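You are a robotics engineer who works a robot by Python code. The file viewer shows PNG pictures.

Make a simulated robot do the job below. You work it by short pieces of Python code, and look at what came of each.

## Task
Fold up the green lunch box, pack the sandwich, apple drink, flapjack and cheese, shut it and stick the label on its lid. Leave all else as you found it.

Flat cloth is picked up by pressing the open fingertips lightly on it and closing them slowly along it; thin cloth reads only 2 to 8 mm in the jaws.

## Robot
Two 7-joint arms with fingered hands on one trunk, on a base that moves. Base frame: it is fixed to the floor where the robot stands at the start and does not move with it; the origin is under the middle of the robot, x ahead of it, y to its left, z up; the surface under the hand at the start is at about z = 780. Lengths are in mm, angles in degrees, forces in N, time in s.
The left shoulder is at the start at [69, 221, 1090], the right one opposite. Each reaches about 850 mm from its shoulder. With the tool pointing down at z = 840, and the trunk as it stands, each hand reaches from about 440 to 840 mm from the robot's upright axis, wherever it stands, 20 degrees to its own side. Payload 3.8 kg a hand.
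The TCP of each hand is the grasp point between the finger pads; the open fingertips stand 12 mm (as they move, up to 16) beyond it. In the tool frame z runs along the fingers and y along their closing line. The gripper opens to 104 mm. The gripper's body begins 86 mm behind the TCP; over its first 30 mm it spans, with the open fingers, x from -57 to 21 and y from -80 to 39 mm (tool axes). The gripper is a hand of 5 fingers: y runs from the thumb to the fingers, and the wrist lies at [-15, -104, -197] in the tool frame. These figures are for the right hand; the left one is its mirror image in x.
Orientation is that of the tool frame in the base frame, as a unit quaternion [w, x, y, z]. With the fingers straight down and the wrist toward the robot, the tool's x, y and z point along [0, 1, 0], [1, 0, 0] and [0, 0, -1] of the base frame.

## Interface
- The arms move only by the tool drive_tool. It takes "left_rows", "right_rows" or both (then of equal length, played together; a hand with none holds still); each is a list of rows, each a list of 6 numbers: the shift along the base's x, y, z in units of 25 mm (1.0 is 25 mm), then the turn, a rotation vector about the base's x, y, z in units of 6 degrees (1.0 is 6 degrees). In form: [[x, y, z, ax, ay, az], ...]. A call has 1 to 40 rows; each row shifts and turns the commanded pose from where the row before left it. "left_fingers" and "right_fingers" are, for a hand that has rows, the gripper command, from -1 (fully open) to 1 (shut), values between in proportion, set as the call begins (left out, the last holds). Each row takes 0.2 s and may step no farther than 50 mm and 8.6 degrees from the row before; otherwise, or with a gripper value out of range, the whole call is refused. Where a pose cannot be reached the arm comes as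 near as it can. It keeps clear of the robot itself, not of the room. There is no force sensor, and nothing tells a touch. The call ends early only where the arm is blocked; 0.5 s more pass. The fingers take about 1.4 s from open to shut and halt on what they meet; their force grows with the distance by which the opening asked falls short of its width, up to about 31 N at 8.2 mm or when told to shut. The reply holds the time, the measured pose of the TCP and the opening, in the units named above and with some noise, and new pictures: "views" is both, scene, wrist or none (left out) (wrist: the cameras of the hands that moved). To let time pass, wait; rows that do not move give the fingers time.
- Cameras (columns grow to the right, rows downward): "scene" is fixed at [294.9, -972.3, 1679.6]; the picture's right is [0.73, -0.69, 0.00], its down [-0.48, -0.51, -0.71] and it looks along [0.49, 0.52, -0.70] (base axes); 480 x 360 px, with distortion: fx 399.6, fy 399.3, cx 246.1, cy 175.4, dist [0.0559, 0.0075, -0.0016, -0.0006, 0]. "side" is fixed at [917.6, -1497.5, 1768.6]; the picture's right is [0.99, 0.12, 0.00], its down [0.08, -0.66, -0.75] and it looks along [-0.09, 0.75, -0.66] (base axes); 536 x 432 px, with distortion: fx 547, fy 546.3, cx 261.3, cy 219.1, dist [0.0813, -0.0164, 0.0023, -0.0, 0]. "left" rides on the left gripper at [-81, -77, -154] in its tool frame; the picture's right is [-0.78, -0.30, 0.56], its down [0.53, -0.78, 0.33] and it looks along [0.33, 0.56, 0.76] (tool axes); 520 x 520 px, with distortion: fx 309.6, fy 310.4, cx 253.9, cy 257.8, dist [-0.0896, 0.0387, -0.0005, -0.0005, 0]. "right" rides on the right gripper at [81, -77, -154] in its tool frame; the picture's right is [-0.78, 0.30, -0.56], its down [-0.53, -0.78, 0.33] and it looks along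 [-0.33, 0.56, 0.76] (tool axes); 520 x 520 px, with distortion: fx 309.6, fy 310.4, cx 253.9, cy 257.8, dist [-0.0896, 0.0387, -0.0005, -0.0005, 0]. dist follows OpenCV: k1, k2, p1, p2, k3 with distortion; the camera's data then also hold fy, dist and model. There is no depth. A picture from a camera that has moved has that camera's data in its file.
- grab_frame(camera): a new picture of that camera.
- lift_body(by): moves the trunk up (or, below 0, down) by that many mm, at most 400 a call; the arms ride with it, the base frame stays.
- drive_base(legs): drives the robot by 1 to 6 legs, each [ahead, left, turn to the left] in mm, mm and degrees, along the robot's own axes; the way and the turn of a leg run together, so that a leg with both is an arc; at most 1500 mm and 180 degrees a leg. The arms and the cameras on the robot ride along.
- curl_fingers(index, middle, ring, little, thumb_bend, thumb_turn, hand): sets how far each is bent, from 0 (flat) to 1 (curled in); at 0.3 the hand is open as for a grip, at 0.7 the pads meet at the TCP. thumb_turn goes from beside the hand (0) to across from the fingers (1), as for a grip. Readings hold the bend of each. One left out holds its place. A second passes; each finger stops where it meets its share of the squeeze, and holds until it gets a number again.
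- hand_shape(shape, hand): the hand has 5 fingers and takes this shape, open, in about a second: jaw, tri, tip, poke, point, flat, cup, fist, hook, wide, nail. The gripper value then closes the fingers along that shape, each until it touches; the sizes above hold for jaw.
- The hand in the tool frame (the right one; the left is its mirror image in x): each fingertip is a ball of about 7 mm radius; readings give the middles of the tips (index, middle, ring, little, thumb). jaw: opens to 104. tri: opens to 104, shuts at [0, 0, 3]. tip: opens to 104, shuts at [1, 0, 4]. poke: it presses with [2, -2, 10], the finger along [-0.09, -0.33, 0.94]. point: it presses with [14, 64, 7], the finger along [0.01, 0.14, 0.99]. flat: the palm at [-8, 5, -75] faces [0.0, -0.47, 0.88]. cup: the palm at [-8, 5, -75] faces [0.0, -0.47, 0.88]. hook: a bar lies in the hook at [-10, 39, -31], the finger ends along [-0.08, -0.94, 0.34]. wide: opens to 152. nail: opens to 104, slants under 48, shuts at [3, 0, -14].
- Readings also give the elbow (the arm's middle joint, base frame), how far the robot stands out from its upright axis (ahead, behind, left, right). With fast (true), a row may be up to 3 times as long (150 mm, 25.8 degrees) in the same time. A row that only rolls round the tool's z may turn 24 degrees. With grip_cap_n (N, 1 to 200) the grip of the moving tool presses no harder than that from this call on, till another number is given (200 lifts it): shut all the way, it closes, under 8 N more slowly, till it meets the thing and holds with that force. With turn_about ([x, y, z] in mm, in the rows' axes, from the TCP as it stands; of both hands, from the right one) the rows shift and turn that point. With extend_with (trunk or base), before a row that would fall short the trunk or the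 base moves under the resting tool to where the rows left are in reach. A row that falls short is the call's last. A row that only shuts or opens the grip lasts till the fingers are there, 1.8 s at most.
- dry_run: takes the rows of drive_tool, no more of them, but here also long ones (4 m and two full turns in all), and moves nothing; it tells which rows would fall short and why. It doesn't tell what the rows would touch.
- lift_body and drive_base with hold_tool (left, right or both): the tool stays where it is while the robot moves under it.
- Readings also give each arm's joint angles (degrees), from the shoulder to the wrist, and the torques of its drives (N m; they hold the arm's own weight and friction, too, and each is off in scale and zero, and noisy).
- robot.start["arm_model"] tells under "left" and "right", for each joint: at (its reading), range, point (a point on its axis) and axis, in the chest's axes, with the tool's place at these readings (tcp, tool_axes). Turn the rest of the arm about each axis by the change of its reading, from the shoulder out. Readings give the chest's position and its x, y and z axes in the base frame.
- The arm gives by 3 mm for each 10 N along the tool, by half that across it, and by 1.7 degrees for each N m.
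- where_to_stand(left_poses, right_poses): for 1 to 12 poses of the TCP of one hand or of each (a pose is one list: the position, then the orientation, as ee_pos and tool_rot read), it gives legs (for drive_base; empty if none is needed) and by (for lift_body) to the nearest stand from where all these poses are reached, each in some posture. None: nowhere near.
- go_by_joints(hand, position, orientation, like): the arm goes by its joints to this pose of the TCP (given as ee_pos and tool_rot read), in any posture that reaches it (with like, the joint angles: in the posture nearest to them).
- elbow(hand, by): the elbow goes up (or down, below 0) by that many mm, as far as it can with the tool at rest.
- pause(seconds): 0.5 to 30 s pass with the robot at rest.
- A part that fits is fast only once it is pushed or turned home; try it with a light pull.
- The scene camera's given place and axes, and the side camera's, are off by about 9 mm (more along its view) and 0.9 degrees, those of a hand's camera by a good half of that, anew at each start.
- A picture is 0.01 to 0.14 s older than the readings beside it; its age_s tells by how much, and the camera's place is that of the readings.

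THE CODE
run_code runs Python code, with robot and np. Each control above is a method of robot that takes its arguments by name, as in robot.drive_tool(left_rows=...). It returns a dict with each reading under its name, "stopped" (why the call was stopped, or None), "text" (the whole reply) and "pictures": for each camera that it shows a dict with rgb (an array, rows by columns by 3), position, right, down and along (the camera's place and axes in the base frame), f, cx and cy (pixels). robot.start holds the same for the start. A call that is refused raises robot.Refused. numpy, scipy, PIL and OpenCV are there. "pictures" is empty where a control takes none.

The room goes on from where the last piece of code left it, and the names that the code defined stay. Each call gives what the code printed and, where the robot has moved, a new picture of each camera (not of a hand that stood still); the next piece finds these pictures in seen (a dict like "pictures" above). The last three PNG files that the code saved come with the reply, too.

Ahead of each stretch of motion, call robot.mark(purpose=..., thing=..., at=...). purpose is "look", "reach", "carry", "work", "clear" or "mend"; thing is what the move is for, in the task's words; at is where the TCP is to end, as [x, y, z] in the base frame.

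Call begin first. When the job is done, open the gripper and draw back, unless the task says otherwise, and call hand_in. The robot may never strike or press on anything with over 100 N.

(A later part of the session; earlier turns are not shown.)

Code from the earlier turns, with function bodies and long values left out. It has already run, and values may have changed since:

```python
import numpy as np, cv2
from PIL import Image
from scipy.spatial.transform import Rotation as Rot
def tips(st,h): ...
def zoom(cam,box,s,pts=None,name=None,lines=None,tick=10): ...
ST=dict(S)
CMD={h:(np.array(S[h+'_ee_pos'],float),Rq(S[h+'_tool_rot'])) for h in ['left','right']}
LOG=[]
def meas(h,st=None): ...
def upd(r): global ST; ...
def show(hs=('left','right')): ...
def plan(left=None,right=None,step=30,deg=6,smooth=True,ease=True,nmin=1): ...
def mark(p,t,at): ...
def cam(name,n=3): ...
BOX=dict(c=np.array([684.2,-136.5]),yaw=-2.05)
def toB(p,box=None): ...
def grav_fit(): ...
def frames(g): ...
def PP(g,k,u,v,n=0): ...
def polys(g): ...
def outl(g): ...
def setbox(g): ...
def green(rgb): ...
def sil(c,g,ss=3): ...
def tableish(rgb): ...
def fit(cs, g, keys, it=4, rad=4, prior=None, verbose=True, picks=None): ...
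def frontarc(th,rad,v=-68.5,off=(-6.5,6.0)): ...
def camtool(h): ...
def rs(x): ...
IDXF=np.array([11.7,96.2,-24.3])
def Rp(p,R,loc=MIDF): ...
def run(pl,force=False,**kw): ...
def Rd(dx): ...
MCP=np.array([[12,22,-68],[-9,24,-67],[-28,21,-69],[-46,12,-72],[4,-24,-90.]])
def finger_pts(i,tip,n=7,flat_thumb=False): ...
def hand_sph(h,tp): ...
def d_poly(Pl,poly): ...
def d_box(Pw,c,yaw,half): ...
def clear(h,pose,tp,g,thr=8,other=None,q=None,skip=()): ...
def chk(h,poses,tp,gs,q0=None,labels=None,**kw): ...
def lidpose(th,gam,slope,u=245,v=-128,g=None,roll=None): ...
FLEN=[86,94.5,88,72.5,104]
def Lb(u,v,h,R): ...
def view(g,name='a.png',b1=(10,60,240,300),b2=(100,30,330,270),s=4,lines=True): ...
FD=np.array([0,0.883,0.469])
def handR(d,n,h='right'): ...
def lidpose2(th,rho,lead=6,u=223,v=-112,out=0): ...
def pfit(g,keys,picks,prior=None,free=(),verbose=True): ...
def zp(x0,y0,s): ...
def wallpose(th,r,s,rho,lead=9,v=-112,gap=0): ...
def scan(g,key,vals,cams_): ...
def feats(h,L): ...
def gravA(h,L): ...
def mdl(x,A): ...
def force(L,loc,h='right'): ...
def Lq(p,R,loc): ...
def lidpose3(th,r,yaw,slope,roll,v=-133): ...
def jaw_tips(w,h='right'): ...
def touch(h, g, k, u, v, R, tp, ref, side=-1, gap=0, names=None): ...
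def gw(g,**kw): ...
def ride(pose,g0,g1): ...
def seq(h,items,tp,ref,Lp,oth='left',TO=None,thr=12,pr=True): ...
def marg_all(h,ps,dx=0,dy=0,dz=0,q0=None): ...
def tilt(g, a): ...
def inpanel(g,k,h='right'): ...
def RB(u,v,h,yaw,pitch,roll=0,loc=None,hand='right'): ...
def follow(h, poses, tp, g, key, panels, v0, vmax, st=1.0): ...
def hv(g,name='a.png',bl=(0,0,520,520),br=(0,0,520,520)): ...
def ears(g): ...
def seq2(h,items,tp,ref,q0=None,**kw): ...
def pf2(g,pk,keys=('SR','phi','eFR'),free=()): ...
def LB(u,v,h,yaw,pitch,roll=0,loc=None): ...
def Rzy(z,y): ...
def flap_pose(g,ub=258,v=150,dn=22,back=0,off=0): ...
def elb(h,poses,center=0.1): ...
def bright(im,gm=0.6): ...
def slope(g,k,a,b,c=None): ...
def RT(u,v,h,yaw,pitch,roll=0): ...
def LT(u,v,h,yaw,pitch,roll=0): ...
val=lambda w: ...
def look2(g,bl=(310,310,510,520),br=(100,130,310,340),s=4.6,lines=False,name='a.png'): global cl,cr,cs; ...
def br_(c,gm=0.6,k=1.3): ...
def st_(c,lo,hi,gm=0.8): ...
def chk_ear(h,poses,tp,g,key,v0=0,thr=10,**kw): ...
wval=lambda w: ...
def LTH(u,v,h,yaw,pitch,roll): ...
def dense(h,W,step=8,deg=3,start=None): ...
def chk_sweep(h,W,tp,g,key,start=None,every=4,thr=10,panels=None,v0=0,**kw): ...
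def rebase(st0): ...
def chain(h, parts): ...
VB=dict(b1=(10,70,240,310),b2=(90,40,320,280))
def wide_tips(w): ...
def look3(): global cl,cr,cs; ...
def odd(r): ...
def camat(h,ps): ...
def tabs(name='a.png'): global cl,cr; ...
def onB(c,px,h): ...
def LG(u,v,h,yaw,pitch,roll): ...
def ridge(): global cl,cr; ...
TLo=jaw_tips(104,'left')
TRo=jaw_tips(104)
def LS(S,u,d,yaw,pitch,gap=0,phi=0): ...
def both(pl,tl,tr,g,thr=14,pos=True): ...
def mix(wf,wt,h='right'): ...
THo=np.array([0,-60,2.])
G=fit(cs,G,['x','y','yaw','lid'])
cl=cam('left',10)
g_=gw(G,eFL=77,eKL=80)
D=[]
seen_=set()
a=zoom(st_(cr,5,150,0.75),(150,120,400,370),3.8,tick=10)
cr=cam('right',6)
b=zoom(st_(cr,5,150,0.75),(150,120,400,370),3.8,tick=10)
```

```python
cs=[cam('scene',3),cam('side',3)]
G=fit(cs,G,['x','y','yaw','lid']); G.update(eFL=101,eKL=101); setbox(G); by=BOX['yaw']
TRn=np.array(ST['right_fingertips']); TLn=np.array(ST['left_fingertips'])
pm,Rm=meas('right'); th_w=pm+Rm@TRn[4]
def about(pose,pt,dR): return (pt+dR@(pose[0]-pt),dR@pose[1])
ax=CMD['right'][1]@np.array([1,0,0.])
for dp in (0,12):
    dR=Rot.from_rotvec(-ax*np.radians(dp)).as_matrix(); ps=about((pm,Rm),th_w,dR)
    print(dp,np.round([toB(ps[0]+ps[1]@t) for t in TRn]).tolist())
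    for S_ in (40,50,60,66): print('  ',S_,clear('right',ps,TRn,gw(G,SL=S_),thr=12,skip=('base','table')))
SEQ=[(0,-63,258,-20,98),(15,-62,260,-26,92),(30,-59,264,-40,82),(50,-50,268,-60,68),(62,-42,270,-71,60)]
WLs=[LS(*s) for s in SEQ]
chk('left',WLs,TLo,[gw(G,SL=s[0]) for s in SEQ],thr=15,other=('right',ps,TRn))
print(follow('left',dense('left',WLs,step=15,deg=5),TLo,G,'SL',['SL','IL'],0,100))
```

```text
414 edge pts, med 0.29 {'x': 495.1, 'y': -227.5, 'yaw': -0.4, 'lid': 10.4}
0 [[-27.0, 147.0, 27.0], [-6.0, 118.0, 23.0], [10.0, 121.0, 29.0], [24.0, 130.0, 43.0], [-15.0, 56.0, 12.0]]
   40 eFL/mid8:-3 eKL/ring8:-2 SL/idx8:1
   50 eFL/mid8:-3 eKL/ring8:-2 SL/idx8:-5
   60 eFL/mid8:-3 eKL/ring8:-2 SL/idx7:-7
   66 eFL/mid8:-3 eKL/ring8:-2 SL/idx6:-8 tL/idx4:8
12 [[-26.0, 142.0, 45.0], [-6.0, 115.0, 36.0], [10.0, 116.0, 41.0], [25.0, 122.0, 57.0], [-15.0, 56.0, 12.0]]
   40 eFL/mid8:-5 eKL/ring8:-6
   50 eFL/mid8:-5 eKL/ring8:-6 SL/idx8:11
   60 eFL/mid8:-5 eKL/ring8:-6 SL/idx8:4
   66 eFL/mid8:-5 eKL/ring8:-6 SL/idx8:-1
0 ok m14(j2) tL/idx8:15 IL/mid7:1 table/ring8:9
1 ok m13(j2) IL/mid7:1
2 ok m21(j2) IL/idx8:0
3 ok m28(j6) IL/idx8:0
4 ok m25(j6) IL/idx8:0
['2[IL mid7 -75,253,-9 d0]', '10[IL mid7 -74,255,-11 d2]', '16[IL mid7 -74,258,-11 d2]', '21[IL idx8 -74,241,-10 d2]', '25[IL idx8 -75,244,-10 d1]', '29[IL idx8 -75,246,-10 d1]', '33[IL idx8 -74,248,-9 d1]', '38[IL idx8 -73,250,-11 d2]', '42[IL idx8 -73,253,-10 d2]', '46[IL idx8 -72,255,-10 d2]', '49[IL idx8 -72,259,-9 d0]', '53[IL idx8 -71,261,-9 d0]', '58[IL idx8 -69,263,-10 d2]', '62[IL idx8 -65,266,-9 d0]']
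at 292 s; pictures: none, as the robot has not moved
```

```python
SEQ[-1]=(60,-44,270,-69,61); WLs=[LS(*s) for s in SEQ]
PLl=plan(left=WLs,step=16,deg=4.5)['left']
thc=CMD['right'][0]+CMD['right'][1]@TRn[4]
n=len(PLl); PLr=[about(CMD['right'],thc,Rot.from_rotvec(-ax*np.radians(12*min(1,(i+1)/6))).as_matrix()) for i in range(n)]
mark('work','green lunch box, left side wall (fold up)',PLl[-1][0])
r=run({'left':PLl,'right':PLr})
show(); print('F',force(ST,[0,59,3],'left')[0],force(ST,THo,'right')[0])
cs=[cam('scene',3),cam('side',3)]; cl=cam('left'); cr=cam('right')
G['SL']=60; G=fit(cs,G,['x','y','yaw','lid','SL']); view(G,'a.png',**VB); hv(G,'b.png')
```

```text
left tcp [421.6   8.9 841.7] err [-2.3 -0.4 -1.8] rot err [0.3 0.2 0.1] w 97.0 wide bend [0.35, 0.3, 0.3, 0.31, 0.34, 0.97] 
   q [1.5, 38.3, 13.1, 94.0, 137.1, -76.9, -90.7] tq [6.46, 7.83, 4.93, 5.76, 1.48, -0.03, 0.01] elb [34.8, 161.7, 867.2]
right tcp [ 480.1 -122.   817.8] err [ 3.2 -5.4  8.9] rot err [-1.4 -0.4  0.1] w 60.3 fingers bend [0.62, 0.69, 0.7, 0.62, 0.38, 1.0] 
   q [54.4, 12.5, -46.3, 82.1, 87.0, -63.5, -55.4] tq [7.93, -2.56, 0.78, 2.01, -0.05, -0.12, -0.05] elb [257.6, -510.7, 890.1]
F [ 0.5 -1.2  1. ] [ -1.3   4.2 -15.4]
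415 edge pts, med 0.26 {'x': 495.1, 'y': -227.3, 'yaw': -0.4, 'lid': 10.4, 'SL': 61.0}
at 296 s; pictures: scene, right, left, side, a.png, b.png
```

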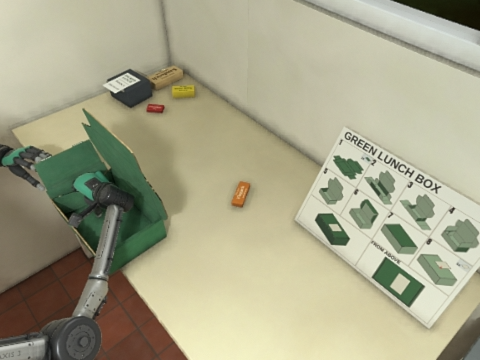

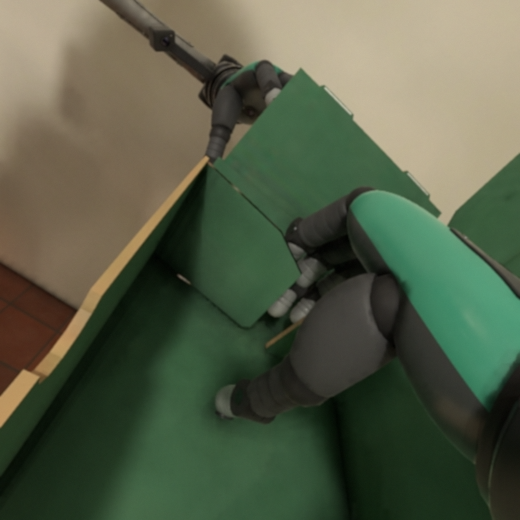

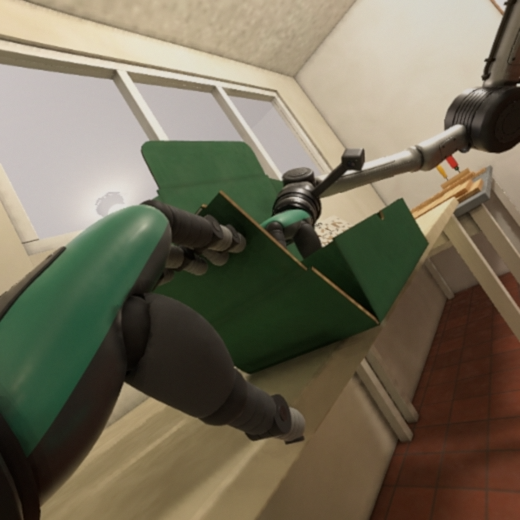

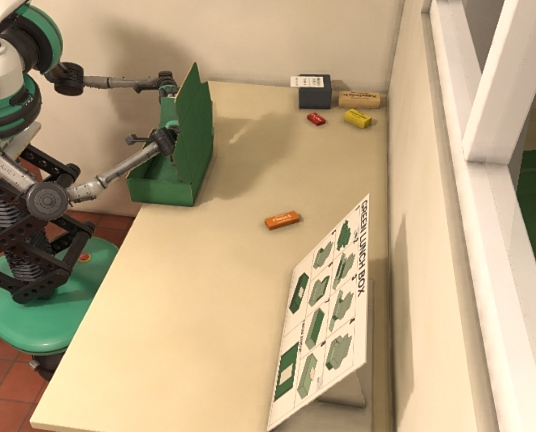

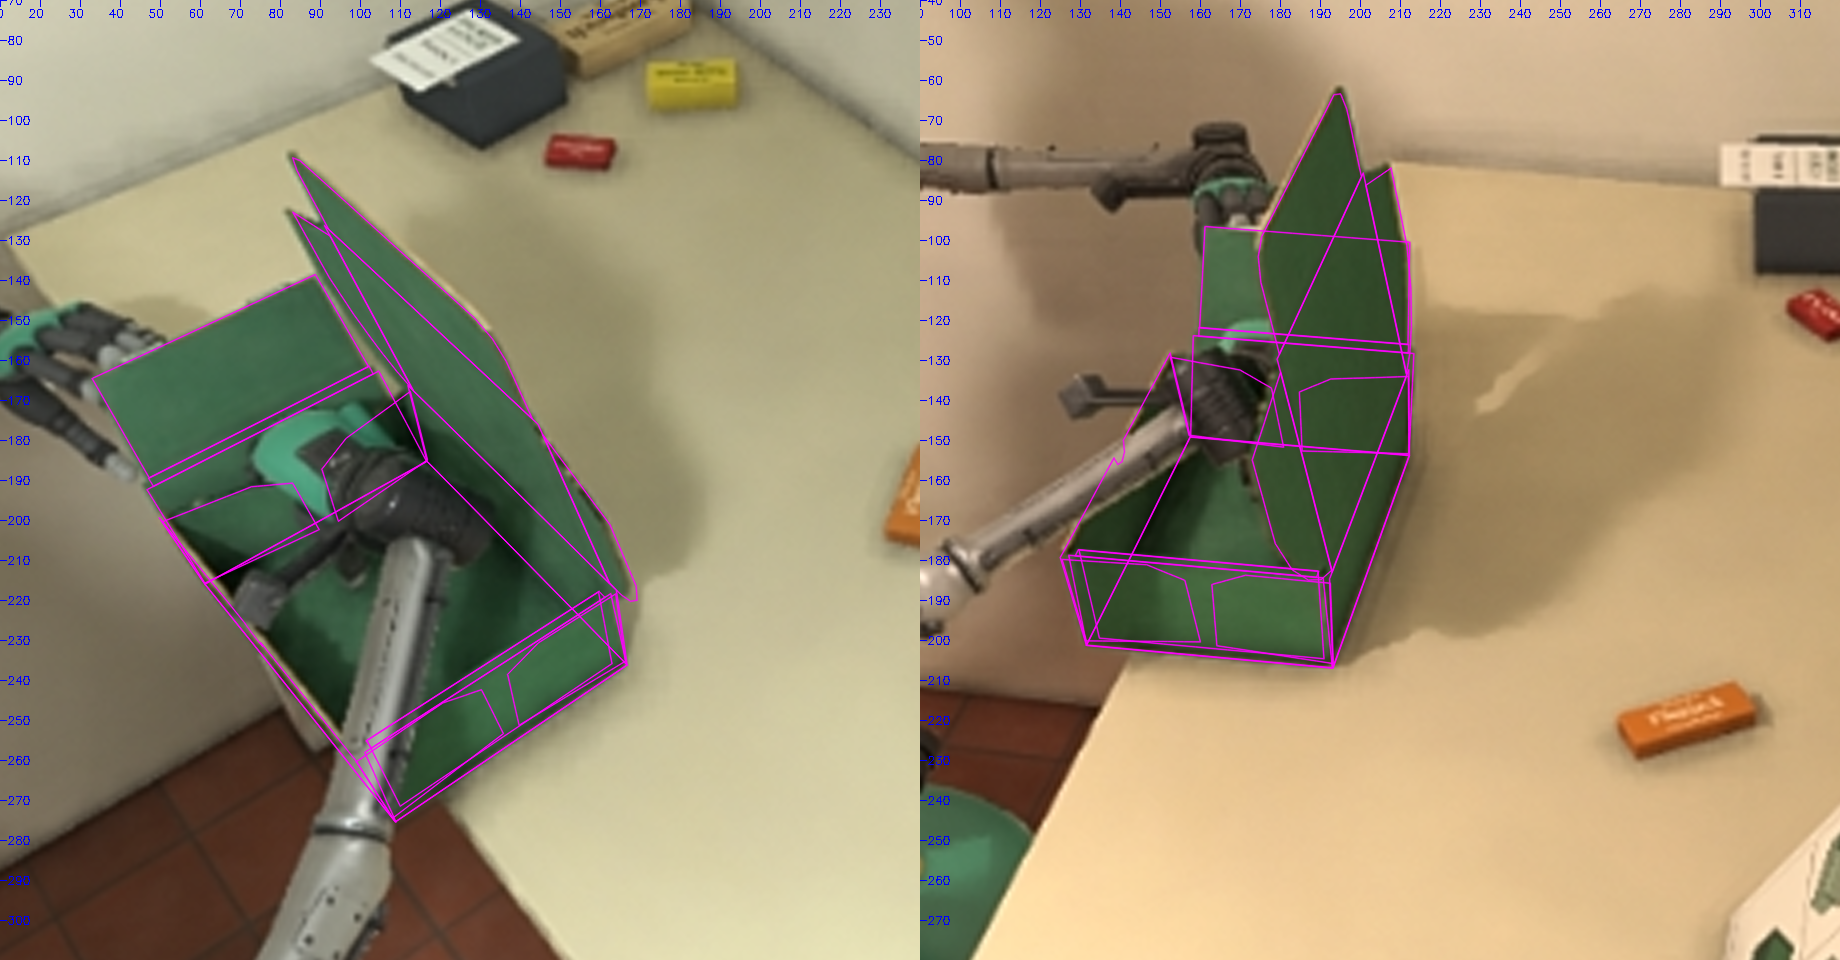

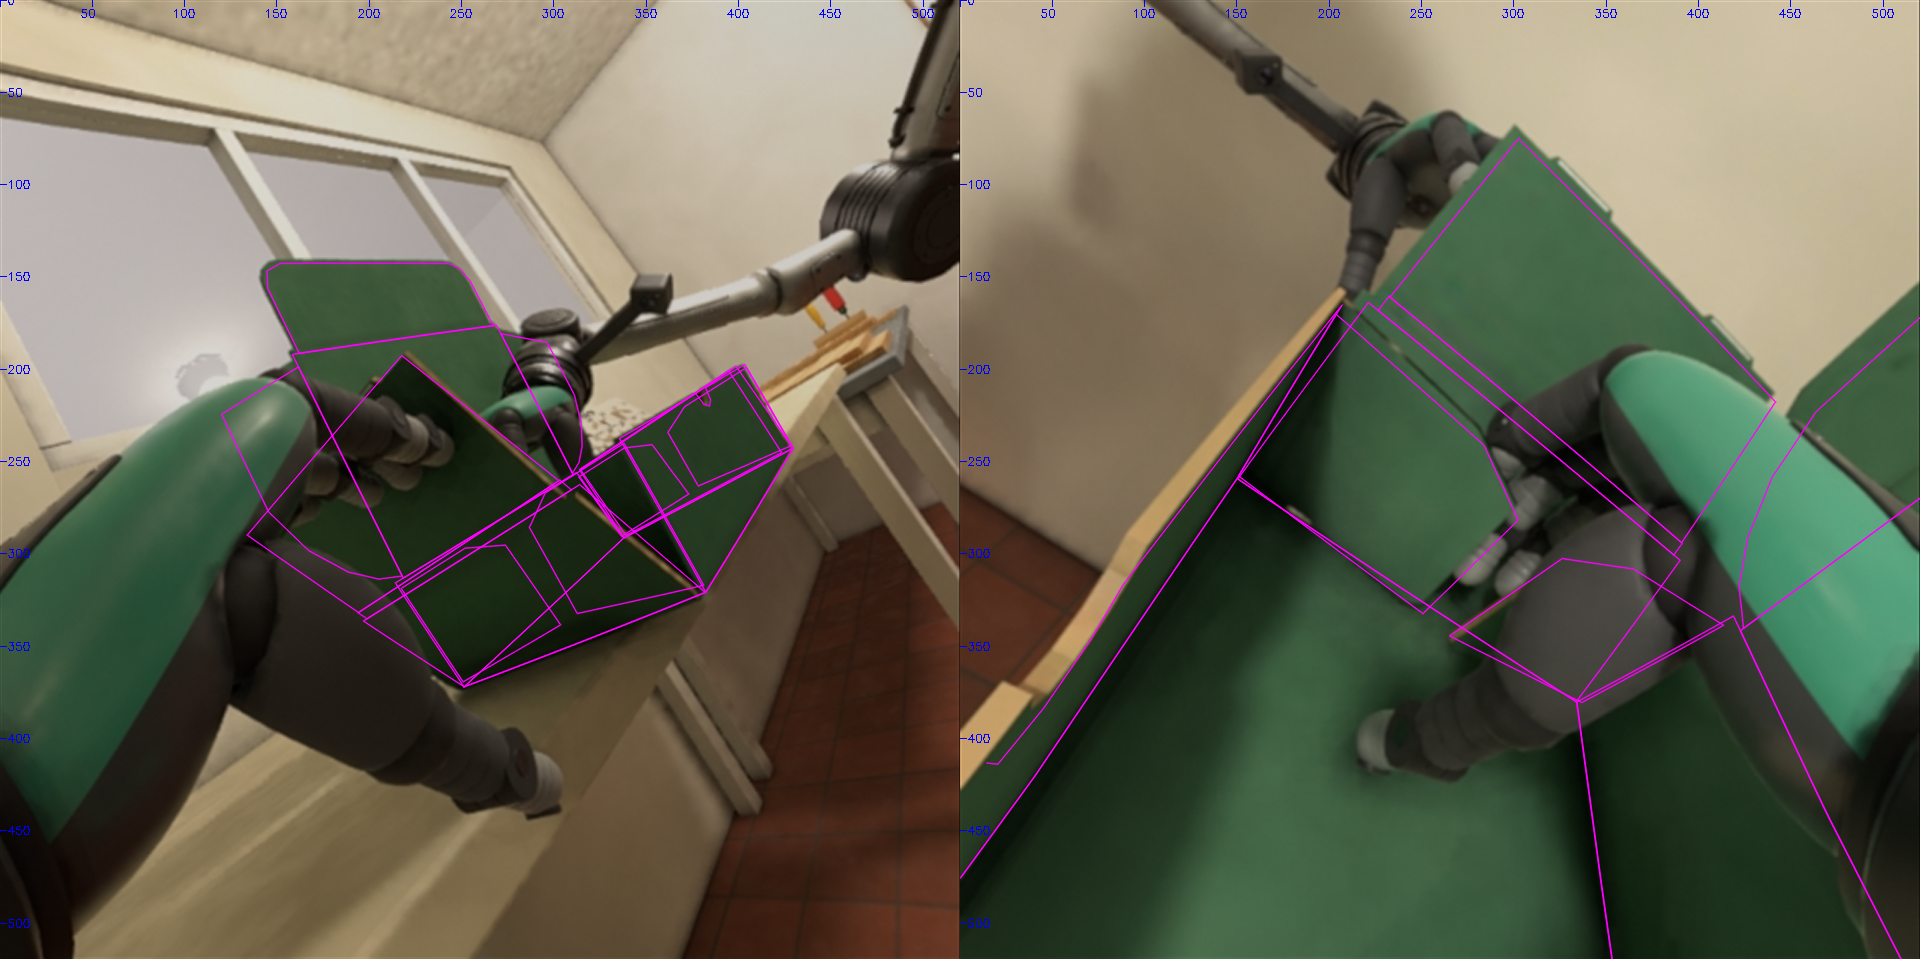

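```python
setbox(G); by=BOX['yaw']
PLl=plan(left=[LS(50,-50,268,-60,68),LS(40,-53,266,-54,73)],step=14,deg=4)['left']
PLl+= [PLl[-1]]*max(0,6-len(PLl)); n=len(PLl)
up=plan(right=[RB(-16,55,42,92,25,loc=THo)],step=14)['right']
PLr=[CMD['right']]*n+up; PLl+=[PLl[-1]]*len(up)
print(len(PLl)); g_=gw(G,SL=40,eFL=84,eKL=84)
chk('right',up,TRo,g_,thr=12)
keep=CMD['right']; CMD['right']=up[-1]
pin=chain('right',[([RT(-14,40,72,90,12),RT(-10,-26,40,90,4),RT(-10,-30,16,90,3)],dict(step=22,deg=5)),([RT(-10,-30,3,90,3)],dict(step=6.5,ease=False))]); CMD['right']=keep
chk('right',pin['right'],{i:jaw_tips(max(0,104-15*(i))) for i in range(30)},g_,thr=12)
```

```text
10
0 ok m35(j2) base/th8:-2 eFL/idx5:8 eKL/lit7:10 table/th8:1
1 ok m36(j2) base/th8:11
2 ok m37(j2) 
3 ok m37(j2) 
0 ok m38(j2) 
1 ok m41(j2) eFL/idx8:7
2 ok m44(j2) 
3 ok m45(j6) 
4 ok m44(j6) 
5 ok m44(j6) 
6 ok m43(j6) 
7 ok m44(j6) 
8 ok m46(j6) base/th8:2 table/th8:5
9 ok m46(j6) base/th8:-5 table/th8:-2
10 ok m47(j6) base/mid7:-7 table/th8:-8
at 296 s; pictures: none, as the robot has not moved
```

```python
mark('clear','green lunch box, left ears',up[-1][0])
r=run({'left':PLl,'right':PLr},right_fingers=-1)
cr=cam('right',2); a=cr['rgb'].copy()
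mark('reach','green lunch box (hold its floor)',pin['right'][-1][0])
r=run(pin,right_fingers=1)
show(); print('F',force(ST,[0,59,3],'left')[0],force(ST,[0,0,4],'right')[0])
cs=[cam('scene',3),cam('side',3)]; cl=cam('left'); cr=cam('right')
G.update(SL=40,eFL=85,eKL=85); G=fit(cs,G,['x','y','yaw','lid','SL']); view(G,'a.png',**VB); hv(G,'b.png')
```

```text
left tcp [414.8  21.6 798.1] err [-1.8 -2.3 -0.9] rot err [ 0.  -0.3 -0. ] w 98.1 wide bend [0.31, 0.3, 0.3, 0.31, 0.35, 0.97] 
   q [-5.1, 24.4, 18.4, 89.9, 141.6, -75.7, -105.3] tq [4.5, 6.28, 3.65, 6.08, 1.15, -0.48, 0.01] elb [-4.3, 105.5, 832.9]
right tcp [ 484.8 -258.7  795.9] err [-0.1 -1.5 13.6] rot err [-0.5 -0.3 -0.2] w 36.3 jaw bend [0.59, 0.59, 0.57, 0.55, 0.52, 1.0] 
   q [59.1, 27.8, -49.7, 91.7, 79.3, -75.6, -44.2] tq [4.09, 0.37, -1.13, -0.13, -0.92, -0.03, -0.23] elb [256.8, -586.4, 923.6]
F [-0.3 -0.2  0.3] [  1.7   6.3 -25.1]
398 edge pts, med 0.26 {'x': 497.3, 'y': -255.2, 'yaw': 0.8, 'lid': 10.1, 'SL': 36.1}
at 302 s; pictures: scene, right, left, side, a.png, b.png
```

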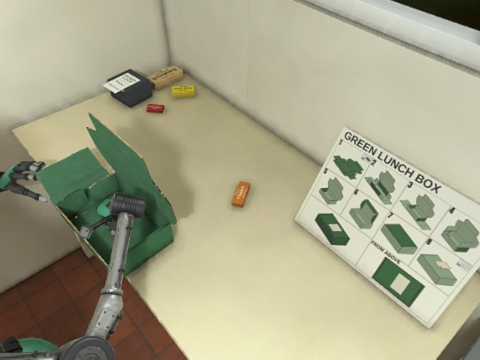

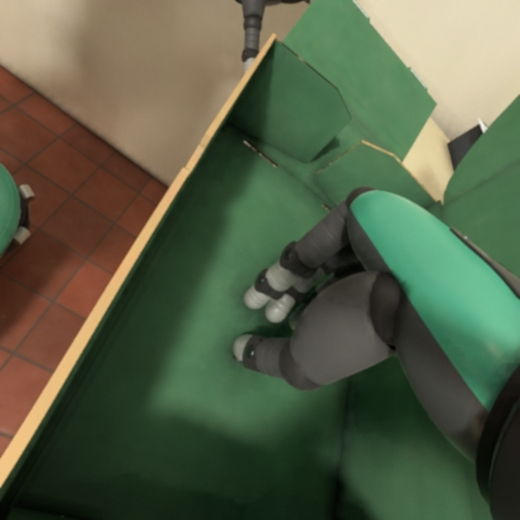

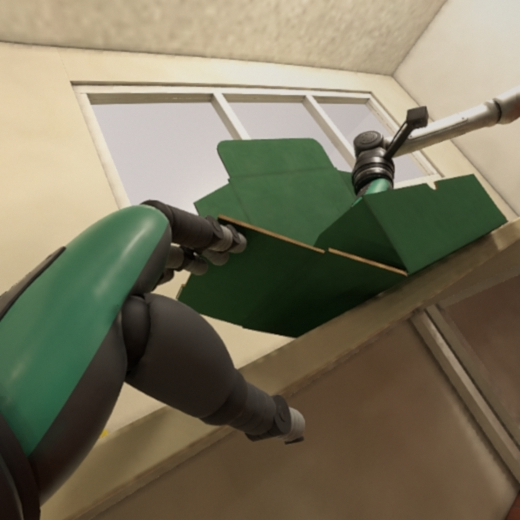

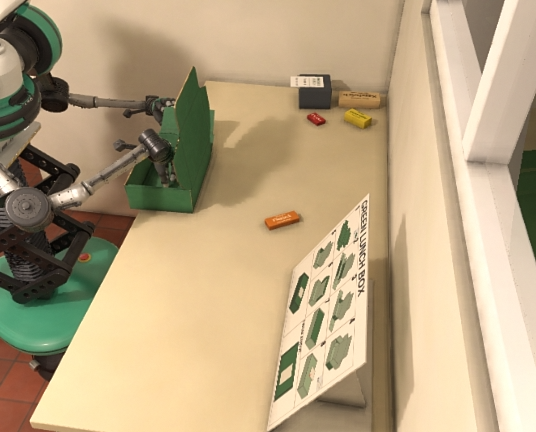

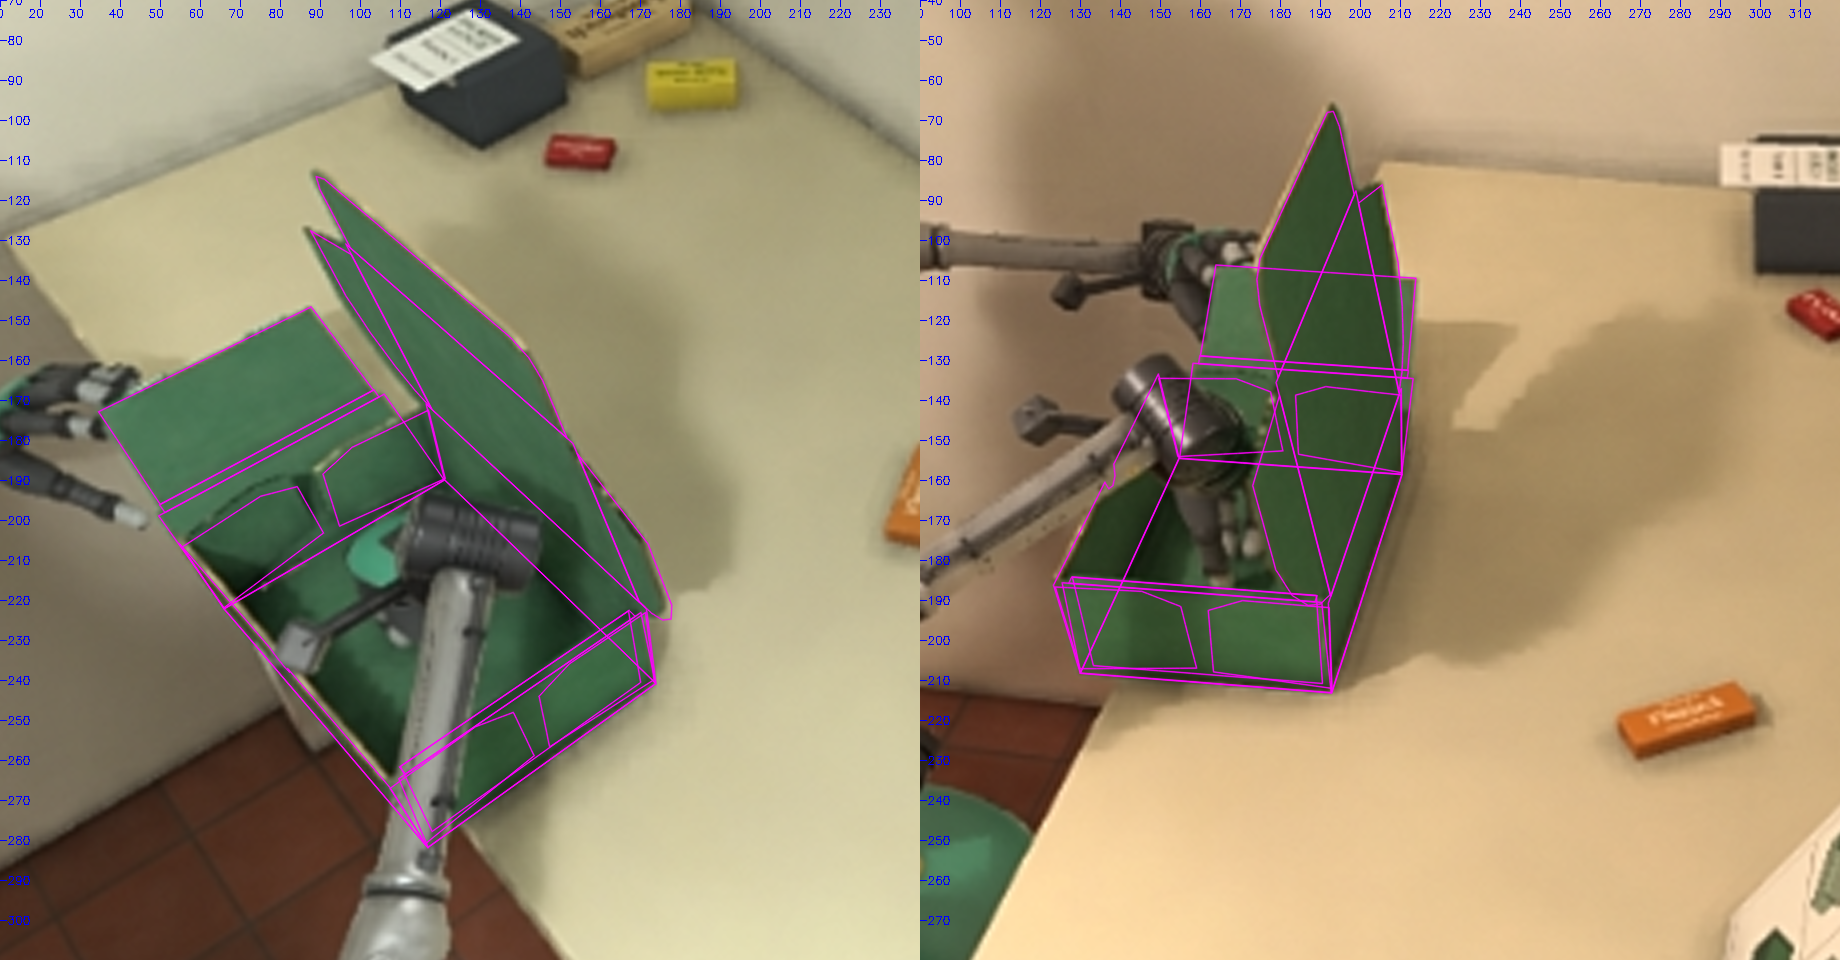

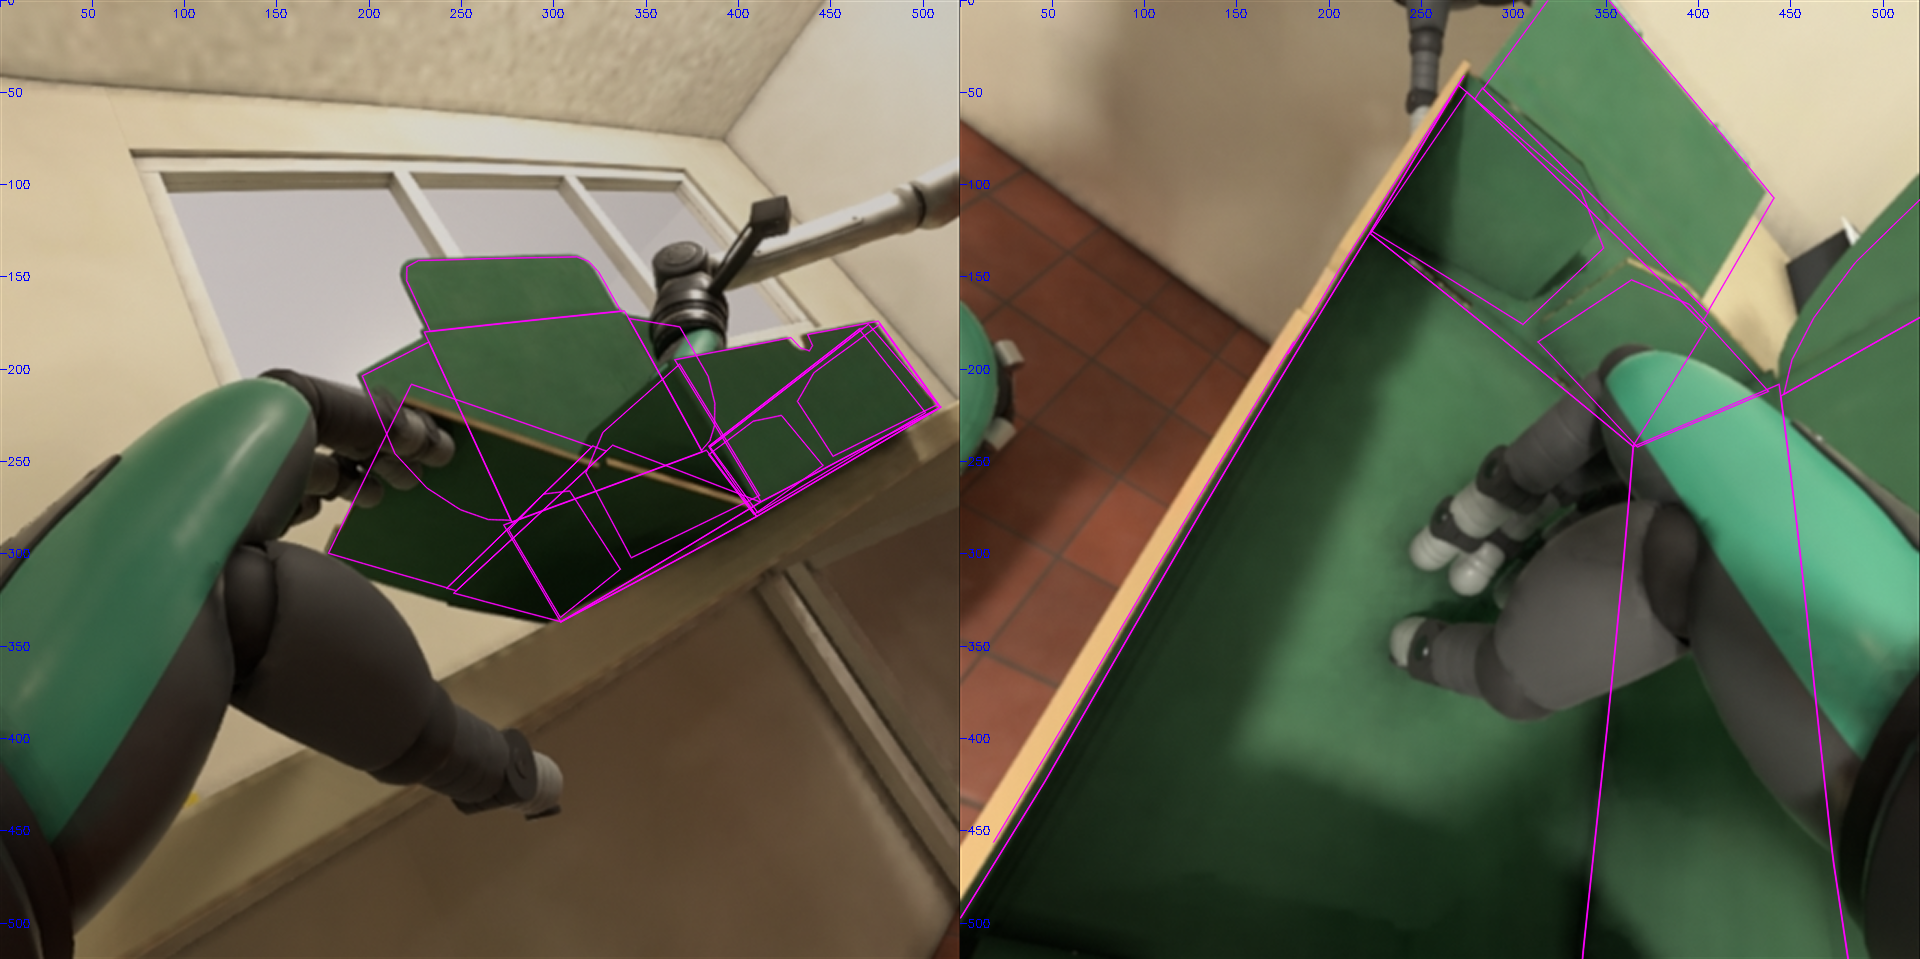

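```python
setbox(G); by=BOX['yaw']
TRn=np.array(ST['right_fingertips']); TLn=np.array(ST['left_fingertips']); pr=meas('right')
print('right tips',np.round([toB(t) for t in tips(ST,'right')]).tolist()); print('left tips',np.round([toB(t) for t in tips(ST,'left')]).tolist())
print(follow('left',[meas('left')],TLn,G,'SL',['SL','IL'],20,100))
for S_ in (95,88):
    print(S_,[ (ph,clear('right',pr,TRn,gw(G,SL=S_,tL=ph/2,IL=ph/2),thr=25,skip=('base','table','F','K','lid','SR','IR','tR','eFR','eKR','dR'))) for ph in (60,75,90,105,120,135)])
cl=cam('left',10); cr=cam('right',10)
g_=gw(G,SL=33,eFL=80,eKL=80)
a=zoom(st_(cr,5,150,0.75),(210,10,460,260),3.8,tick=10,lines=outl(g_)); b=zoom(st_(cl,5,150,0.75),(170,130,420,380),3.8,tick=10,lines=outl(g_))
Image.fromarray(np.hstack([a,b])).save('a.png')
a=zoom(st_(cr,5,150,0.75),(210,10,460,260),3.8,tick=10); Image.fromarray(a).save('b.png')
```

```text
right tips [[-18.0, 17.0, 14.0], [-1.0, 18.0, 14.0], [16.0, 21.0, 17.0], [30.0, 25.0, 30.0], [-14.0, -32.0, 13.0]]
left tips [[-72.0, 259.0, 73.0], [-58.0, 267.0, 74.0], [-45.0, 278.0, 76.0], [-43.0, 304.0, 78.0], [-87.0, 291.0, -39.0]]
['20[IL ring8 -45,295,20 d11]']
95 [(60, ''), (75, 'IL/palm:12'), (90, 'IL/mid2:-2'), (105, 'IL/mid3:-5'), (120, 'IL/mid5:3'), (135, 'IL/mid5:20')]
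88 [(60, ''), (75, ''), (90, 'IL/mid2:12'), (105, 'IL/mid3:3'), (120, 'IL/mid4:6'), (135, 'IL/mid5:20')]
at 302 s; pictures: a.png, b.png
```

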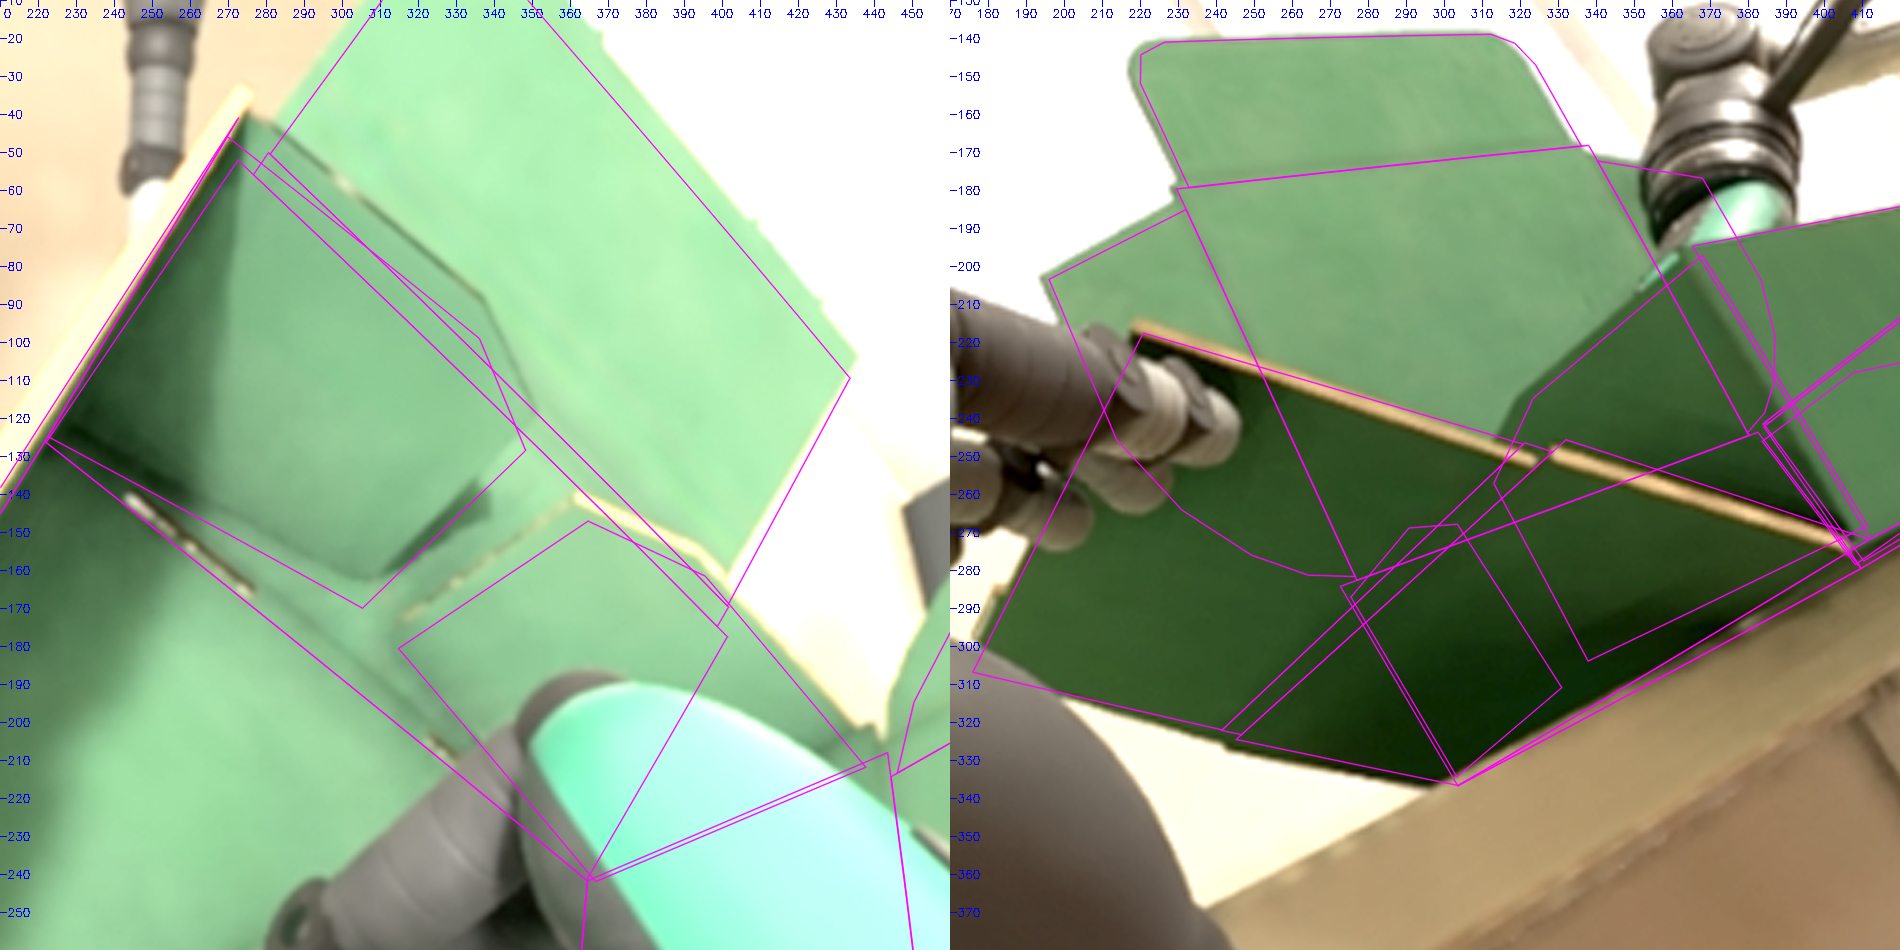

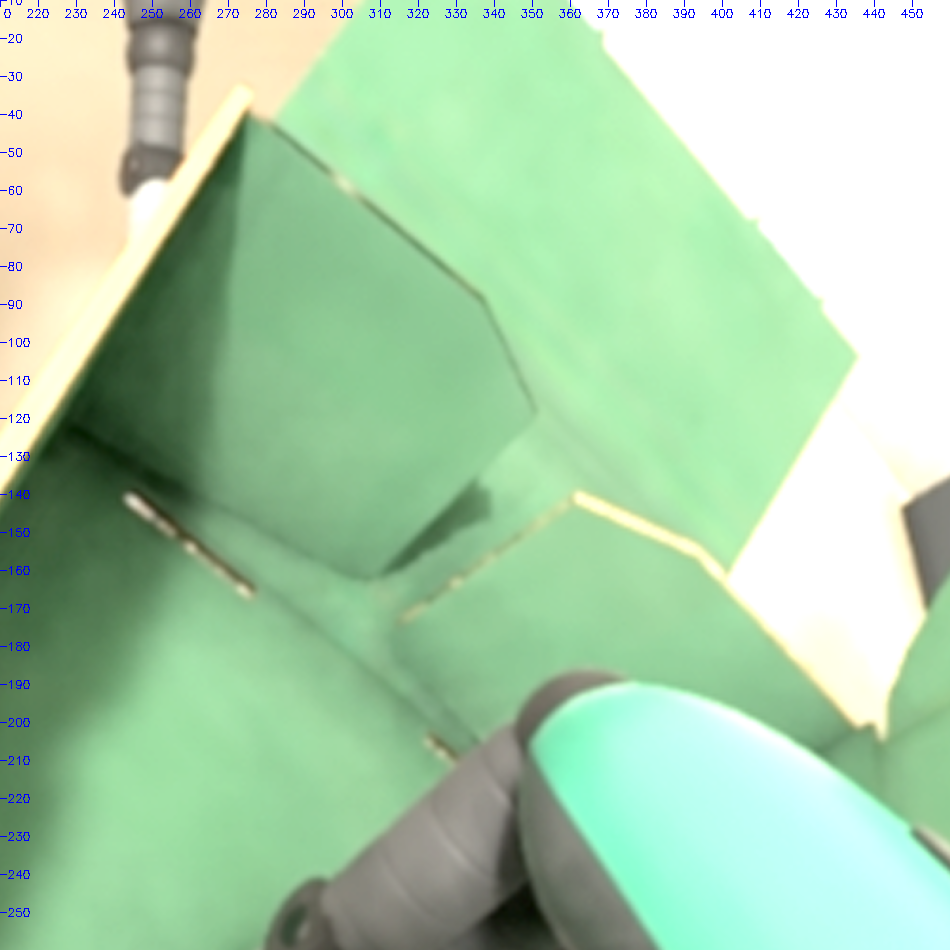

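```python
G.update(SL=33,eFL=79,eKL=79)
SEQ=[(40,-52,272,-56,72),(55,-45,270,-66,64)]
PLl=plan(left=[LS(*s) for s in SEQ],step=12,deg=4)['left']; n=len(PLl)
print(follow('left',PLl,TLn,G,'SL',['SL','IL'],33,100)); chk('left',PLl[-1:],TLn,gw(G,SL=55),thr=15)
ax=CMD['right'][1]@np.array([1,0,0.]); thc=CMD['right'][0]+CMD['right'][1]@TRn[4]
PLr=[about((CMD['right'][0]+[0,0,2*(i+1)/n],CMD['right'][1]),thc,Rot.from_rotvec(-ax*np.radians(10*min(1,(i+1)/n))).as_matrix()) for i in range(n)]
chk('right',PLr[-1:],TRn,G,thr=15)
mark('work','green lunch box, left side wall (fold up)',PLl[-1][0])
r=run({'left':PLl,'right':PLr},right_fingers=val(40))
show(); print('F',force(ST,[0,59,3],'left')[0],force(ST,[0,-28,4],'right')[0])
cs=[cam('scene',3),cam('side',3)]; cl=cam('left'); cr=cam('right')
G.update(SL=55,eFL=85,eKL=85); G=fit(cs,G,['x','y','yaw','lid','SL']); hv(G,'b.png')
```

```text
['34[IL idx7 -77,283,-10 d1]', '38[IL idx8 -73,266,-11 d2]', '41[IL idx8 -73,260,-11 d2]', '44[IL idx8 -73,257,-9 d0]', '49[IL idx8 -71,257,-10 d1]', '53[IL idx8 -69,261,-9 d1]', '55[IL idx8 -68,264,-10 d1]']
0 ok m36(j5) IL/idx8:1
0 ok m45(j6) base/th8:-9 table/th8:-6
left tcp [419.  -16.7 831.1] err [-0.8 -2.7 -2.8] rot err [ 0.1 -0.1  0. ] w 98.0 wide bend [0.29, 0.3, 0.3, 0.31, 0.35, 0.97] 
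   q [-2.1, 32.5, 13.6, 98.2, 135.6, -72.3, -93.3] tq [6.54, 6.95, 4.28, 5.93, 1.31, -0.09, 0.01] elb [19.2, 139.0, 848.6]
right tcp [ 486.1 -261.7  799.3] err [ 1.2 -3.1 10.1] rot err [-0.8  0.   0.1] w 40.3 jaw bend [0.55, 0.55, 0.55, 0.55, 0.54, 1.0] 
   q [54.1, 29.9, -44.3, 91.8, 86.7, -71.8, -51.3] tq [6.66, 0.52, 1.29, 0.62, -1.22, 1.08, -0.49] elb [241.0, -596.5, 909.8]
F [ 0.6 -1.   0.7] [  5.9   6.7 -20.8]
414 edge pts, med 0.25 {'x': 497.6, 'y': -255.0, 'yaw': 0.8, 'lid': 9.1, 'SL': 56.9}
at 305 s; pictures: scene, right, left, side, b.png
```

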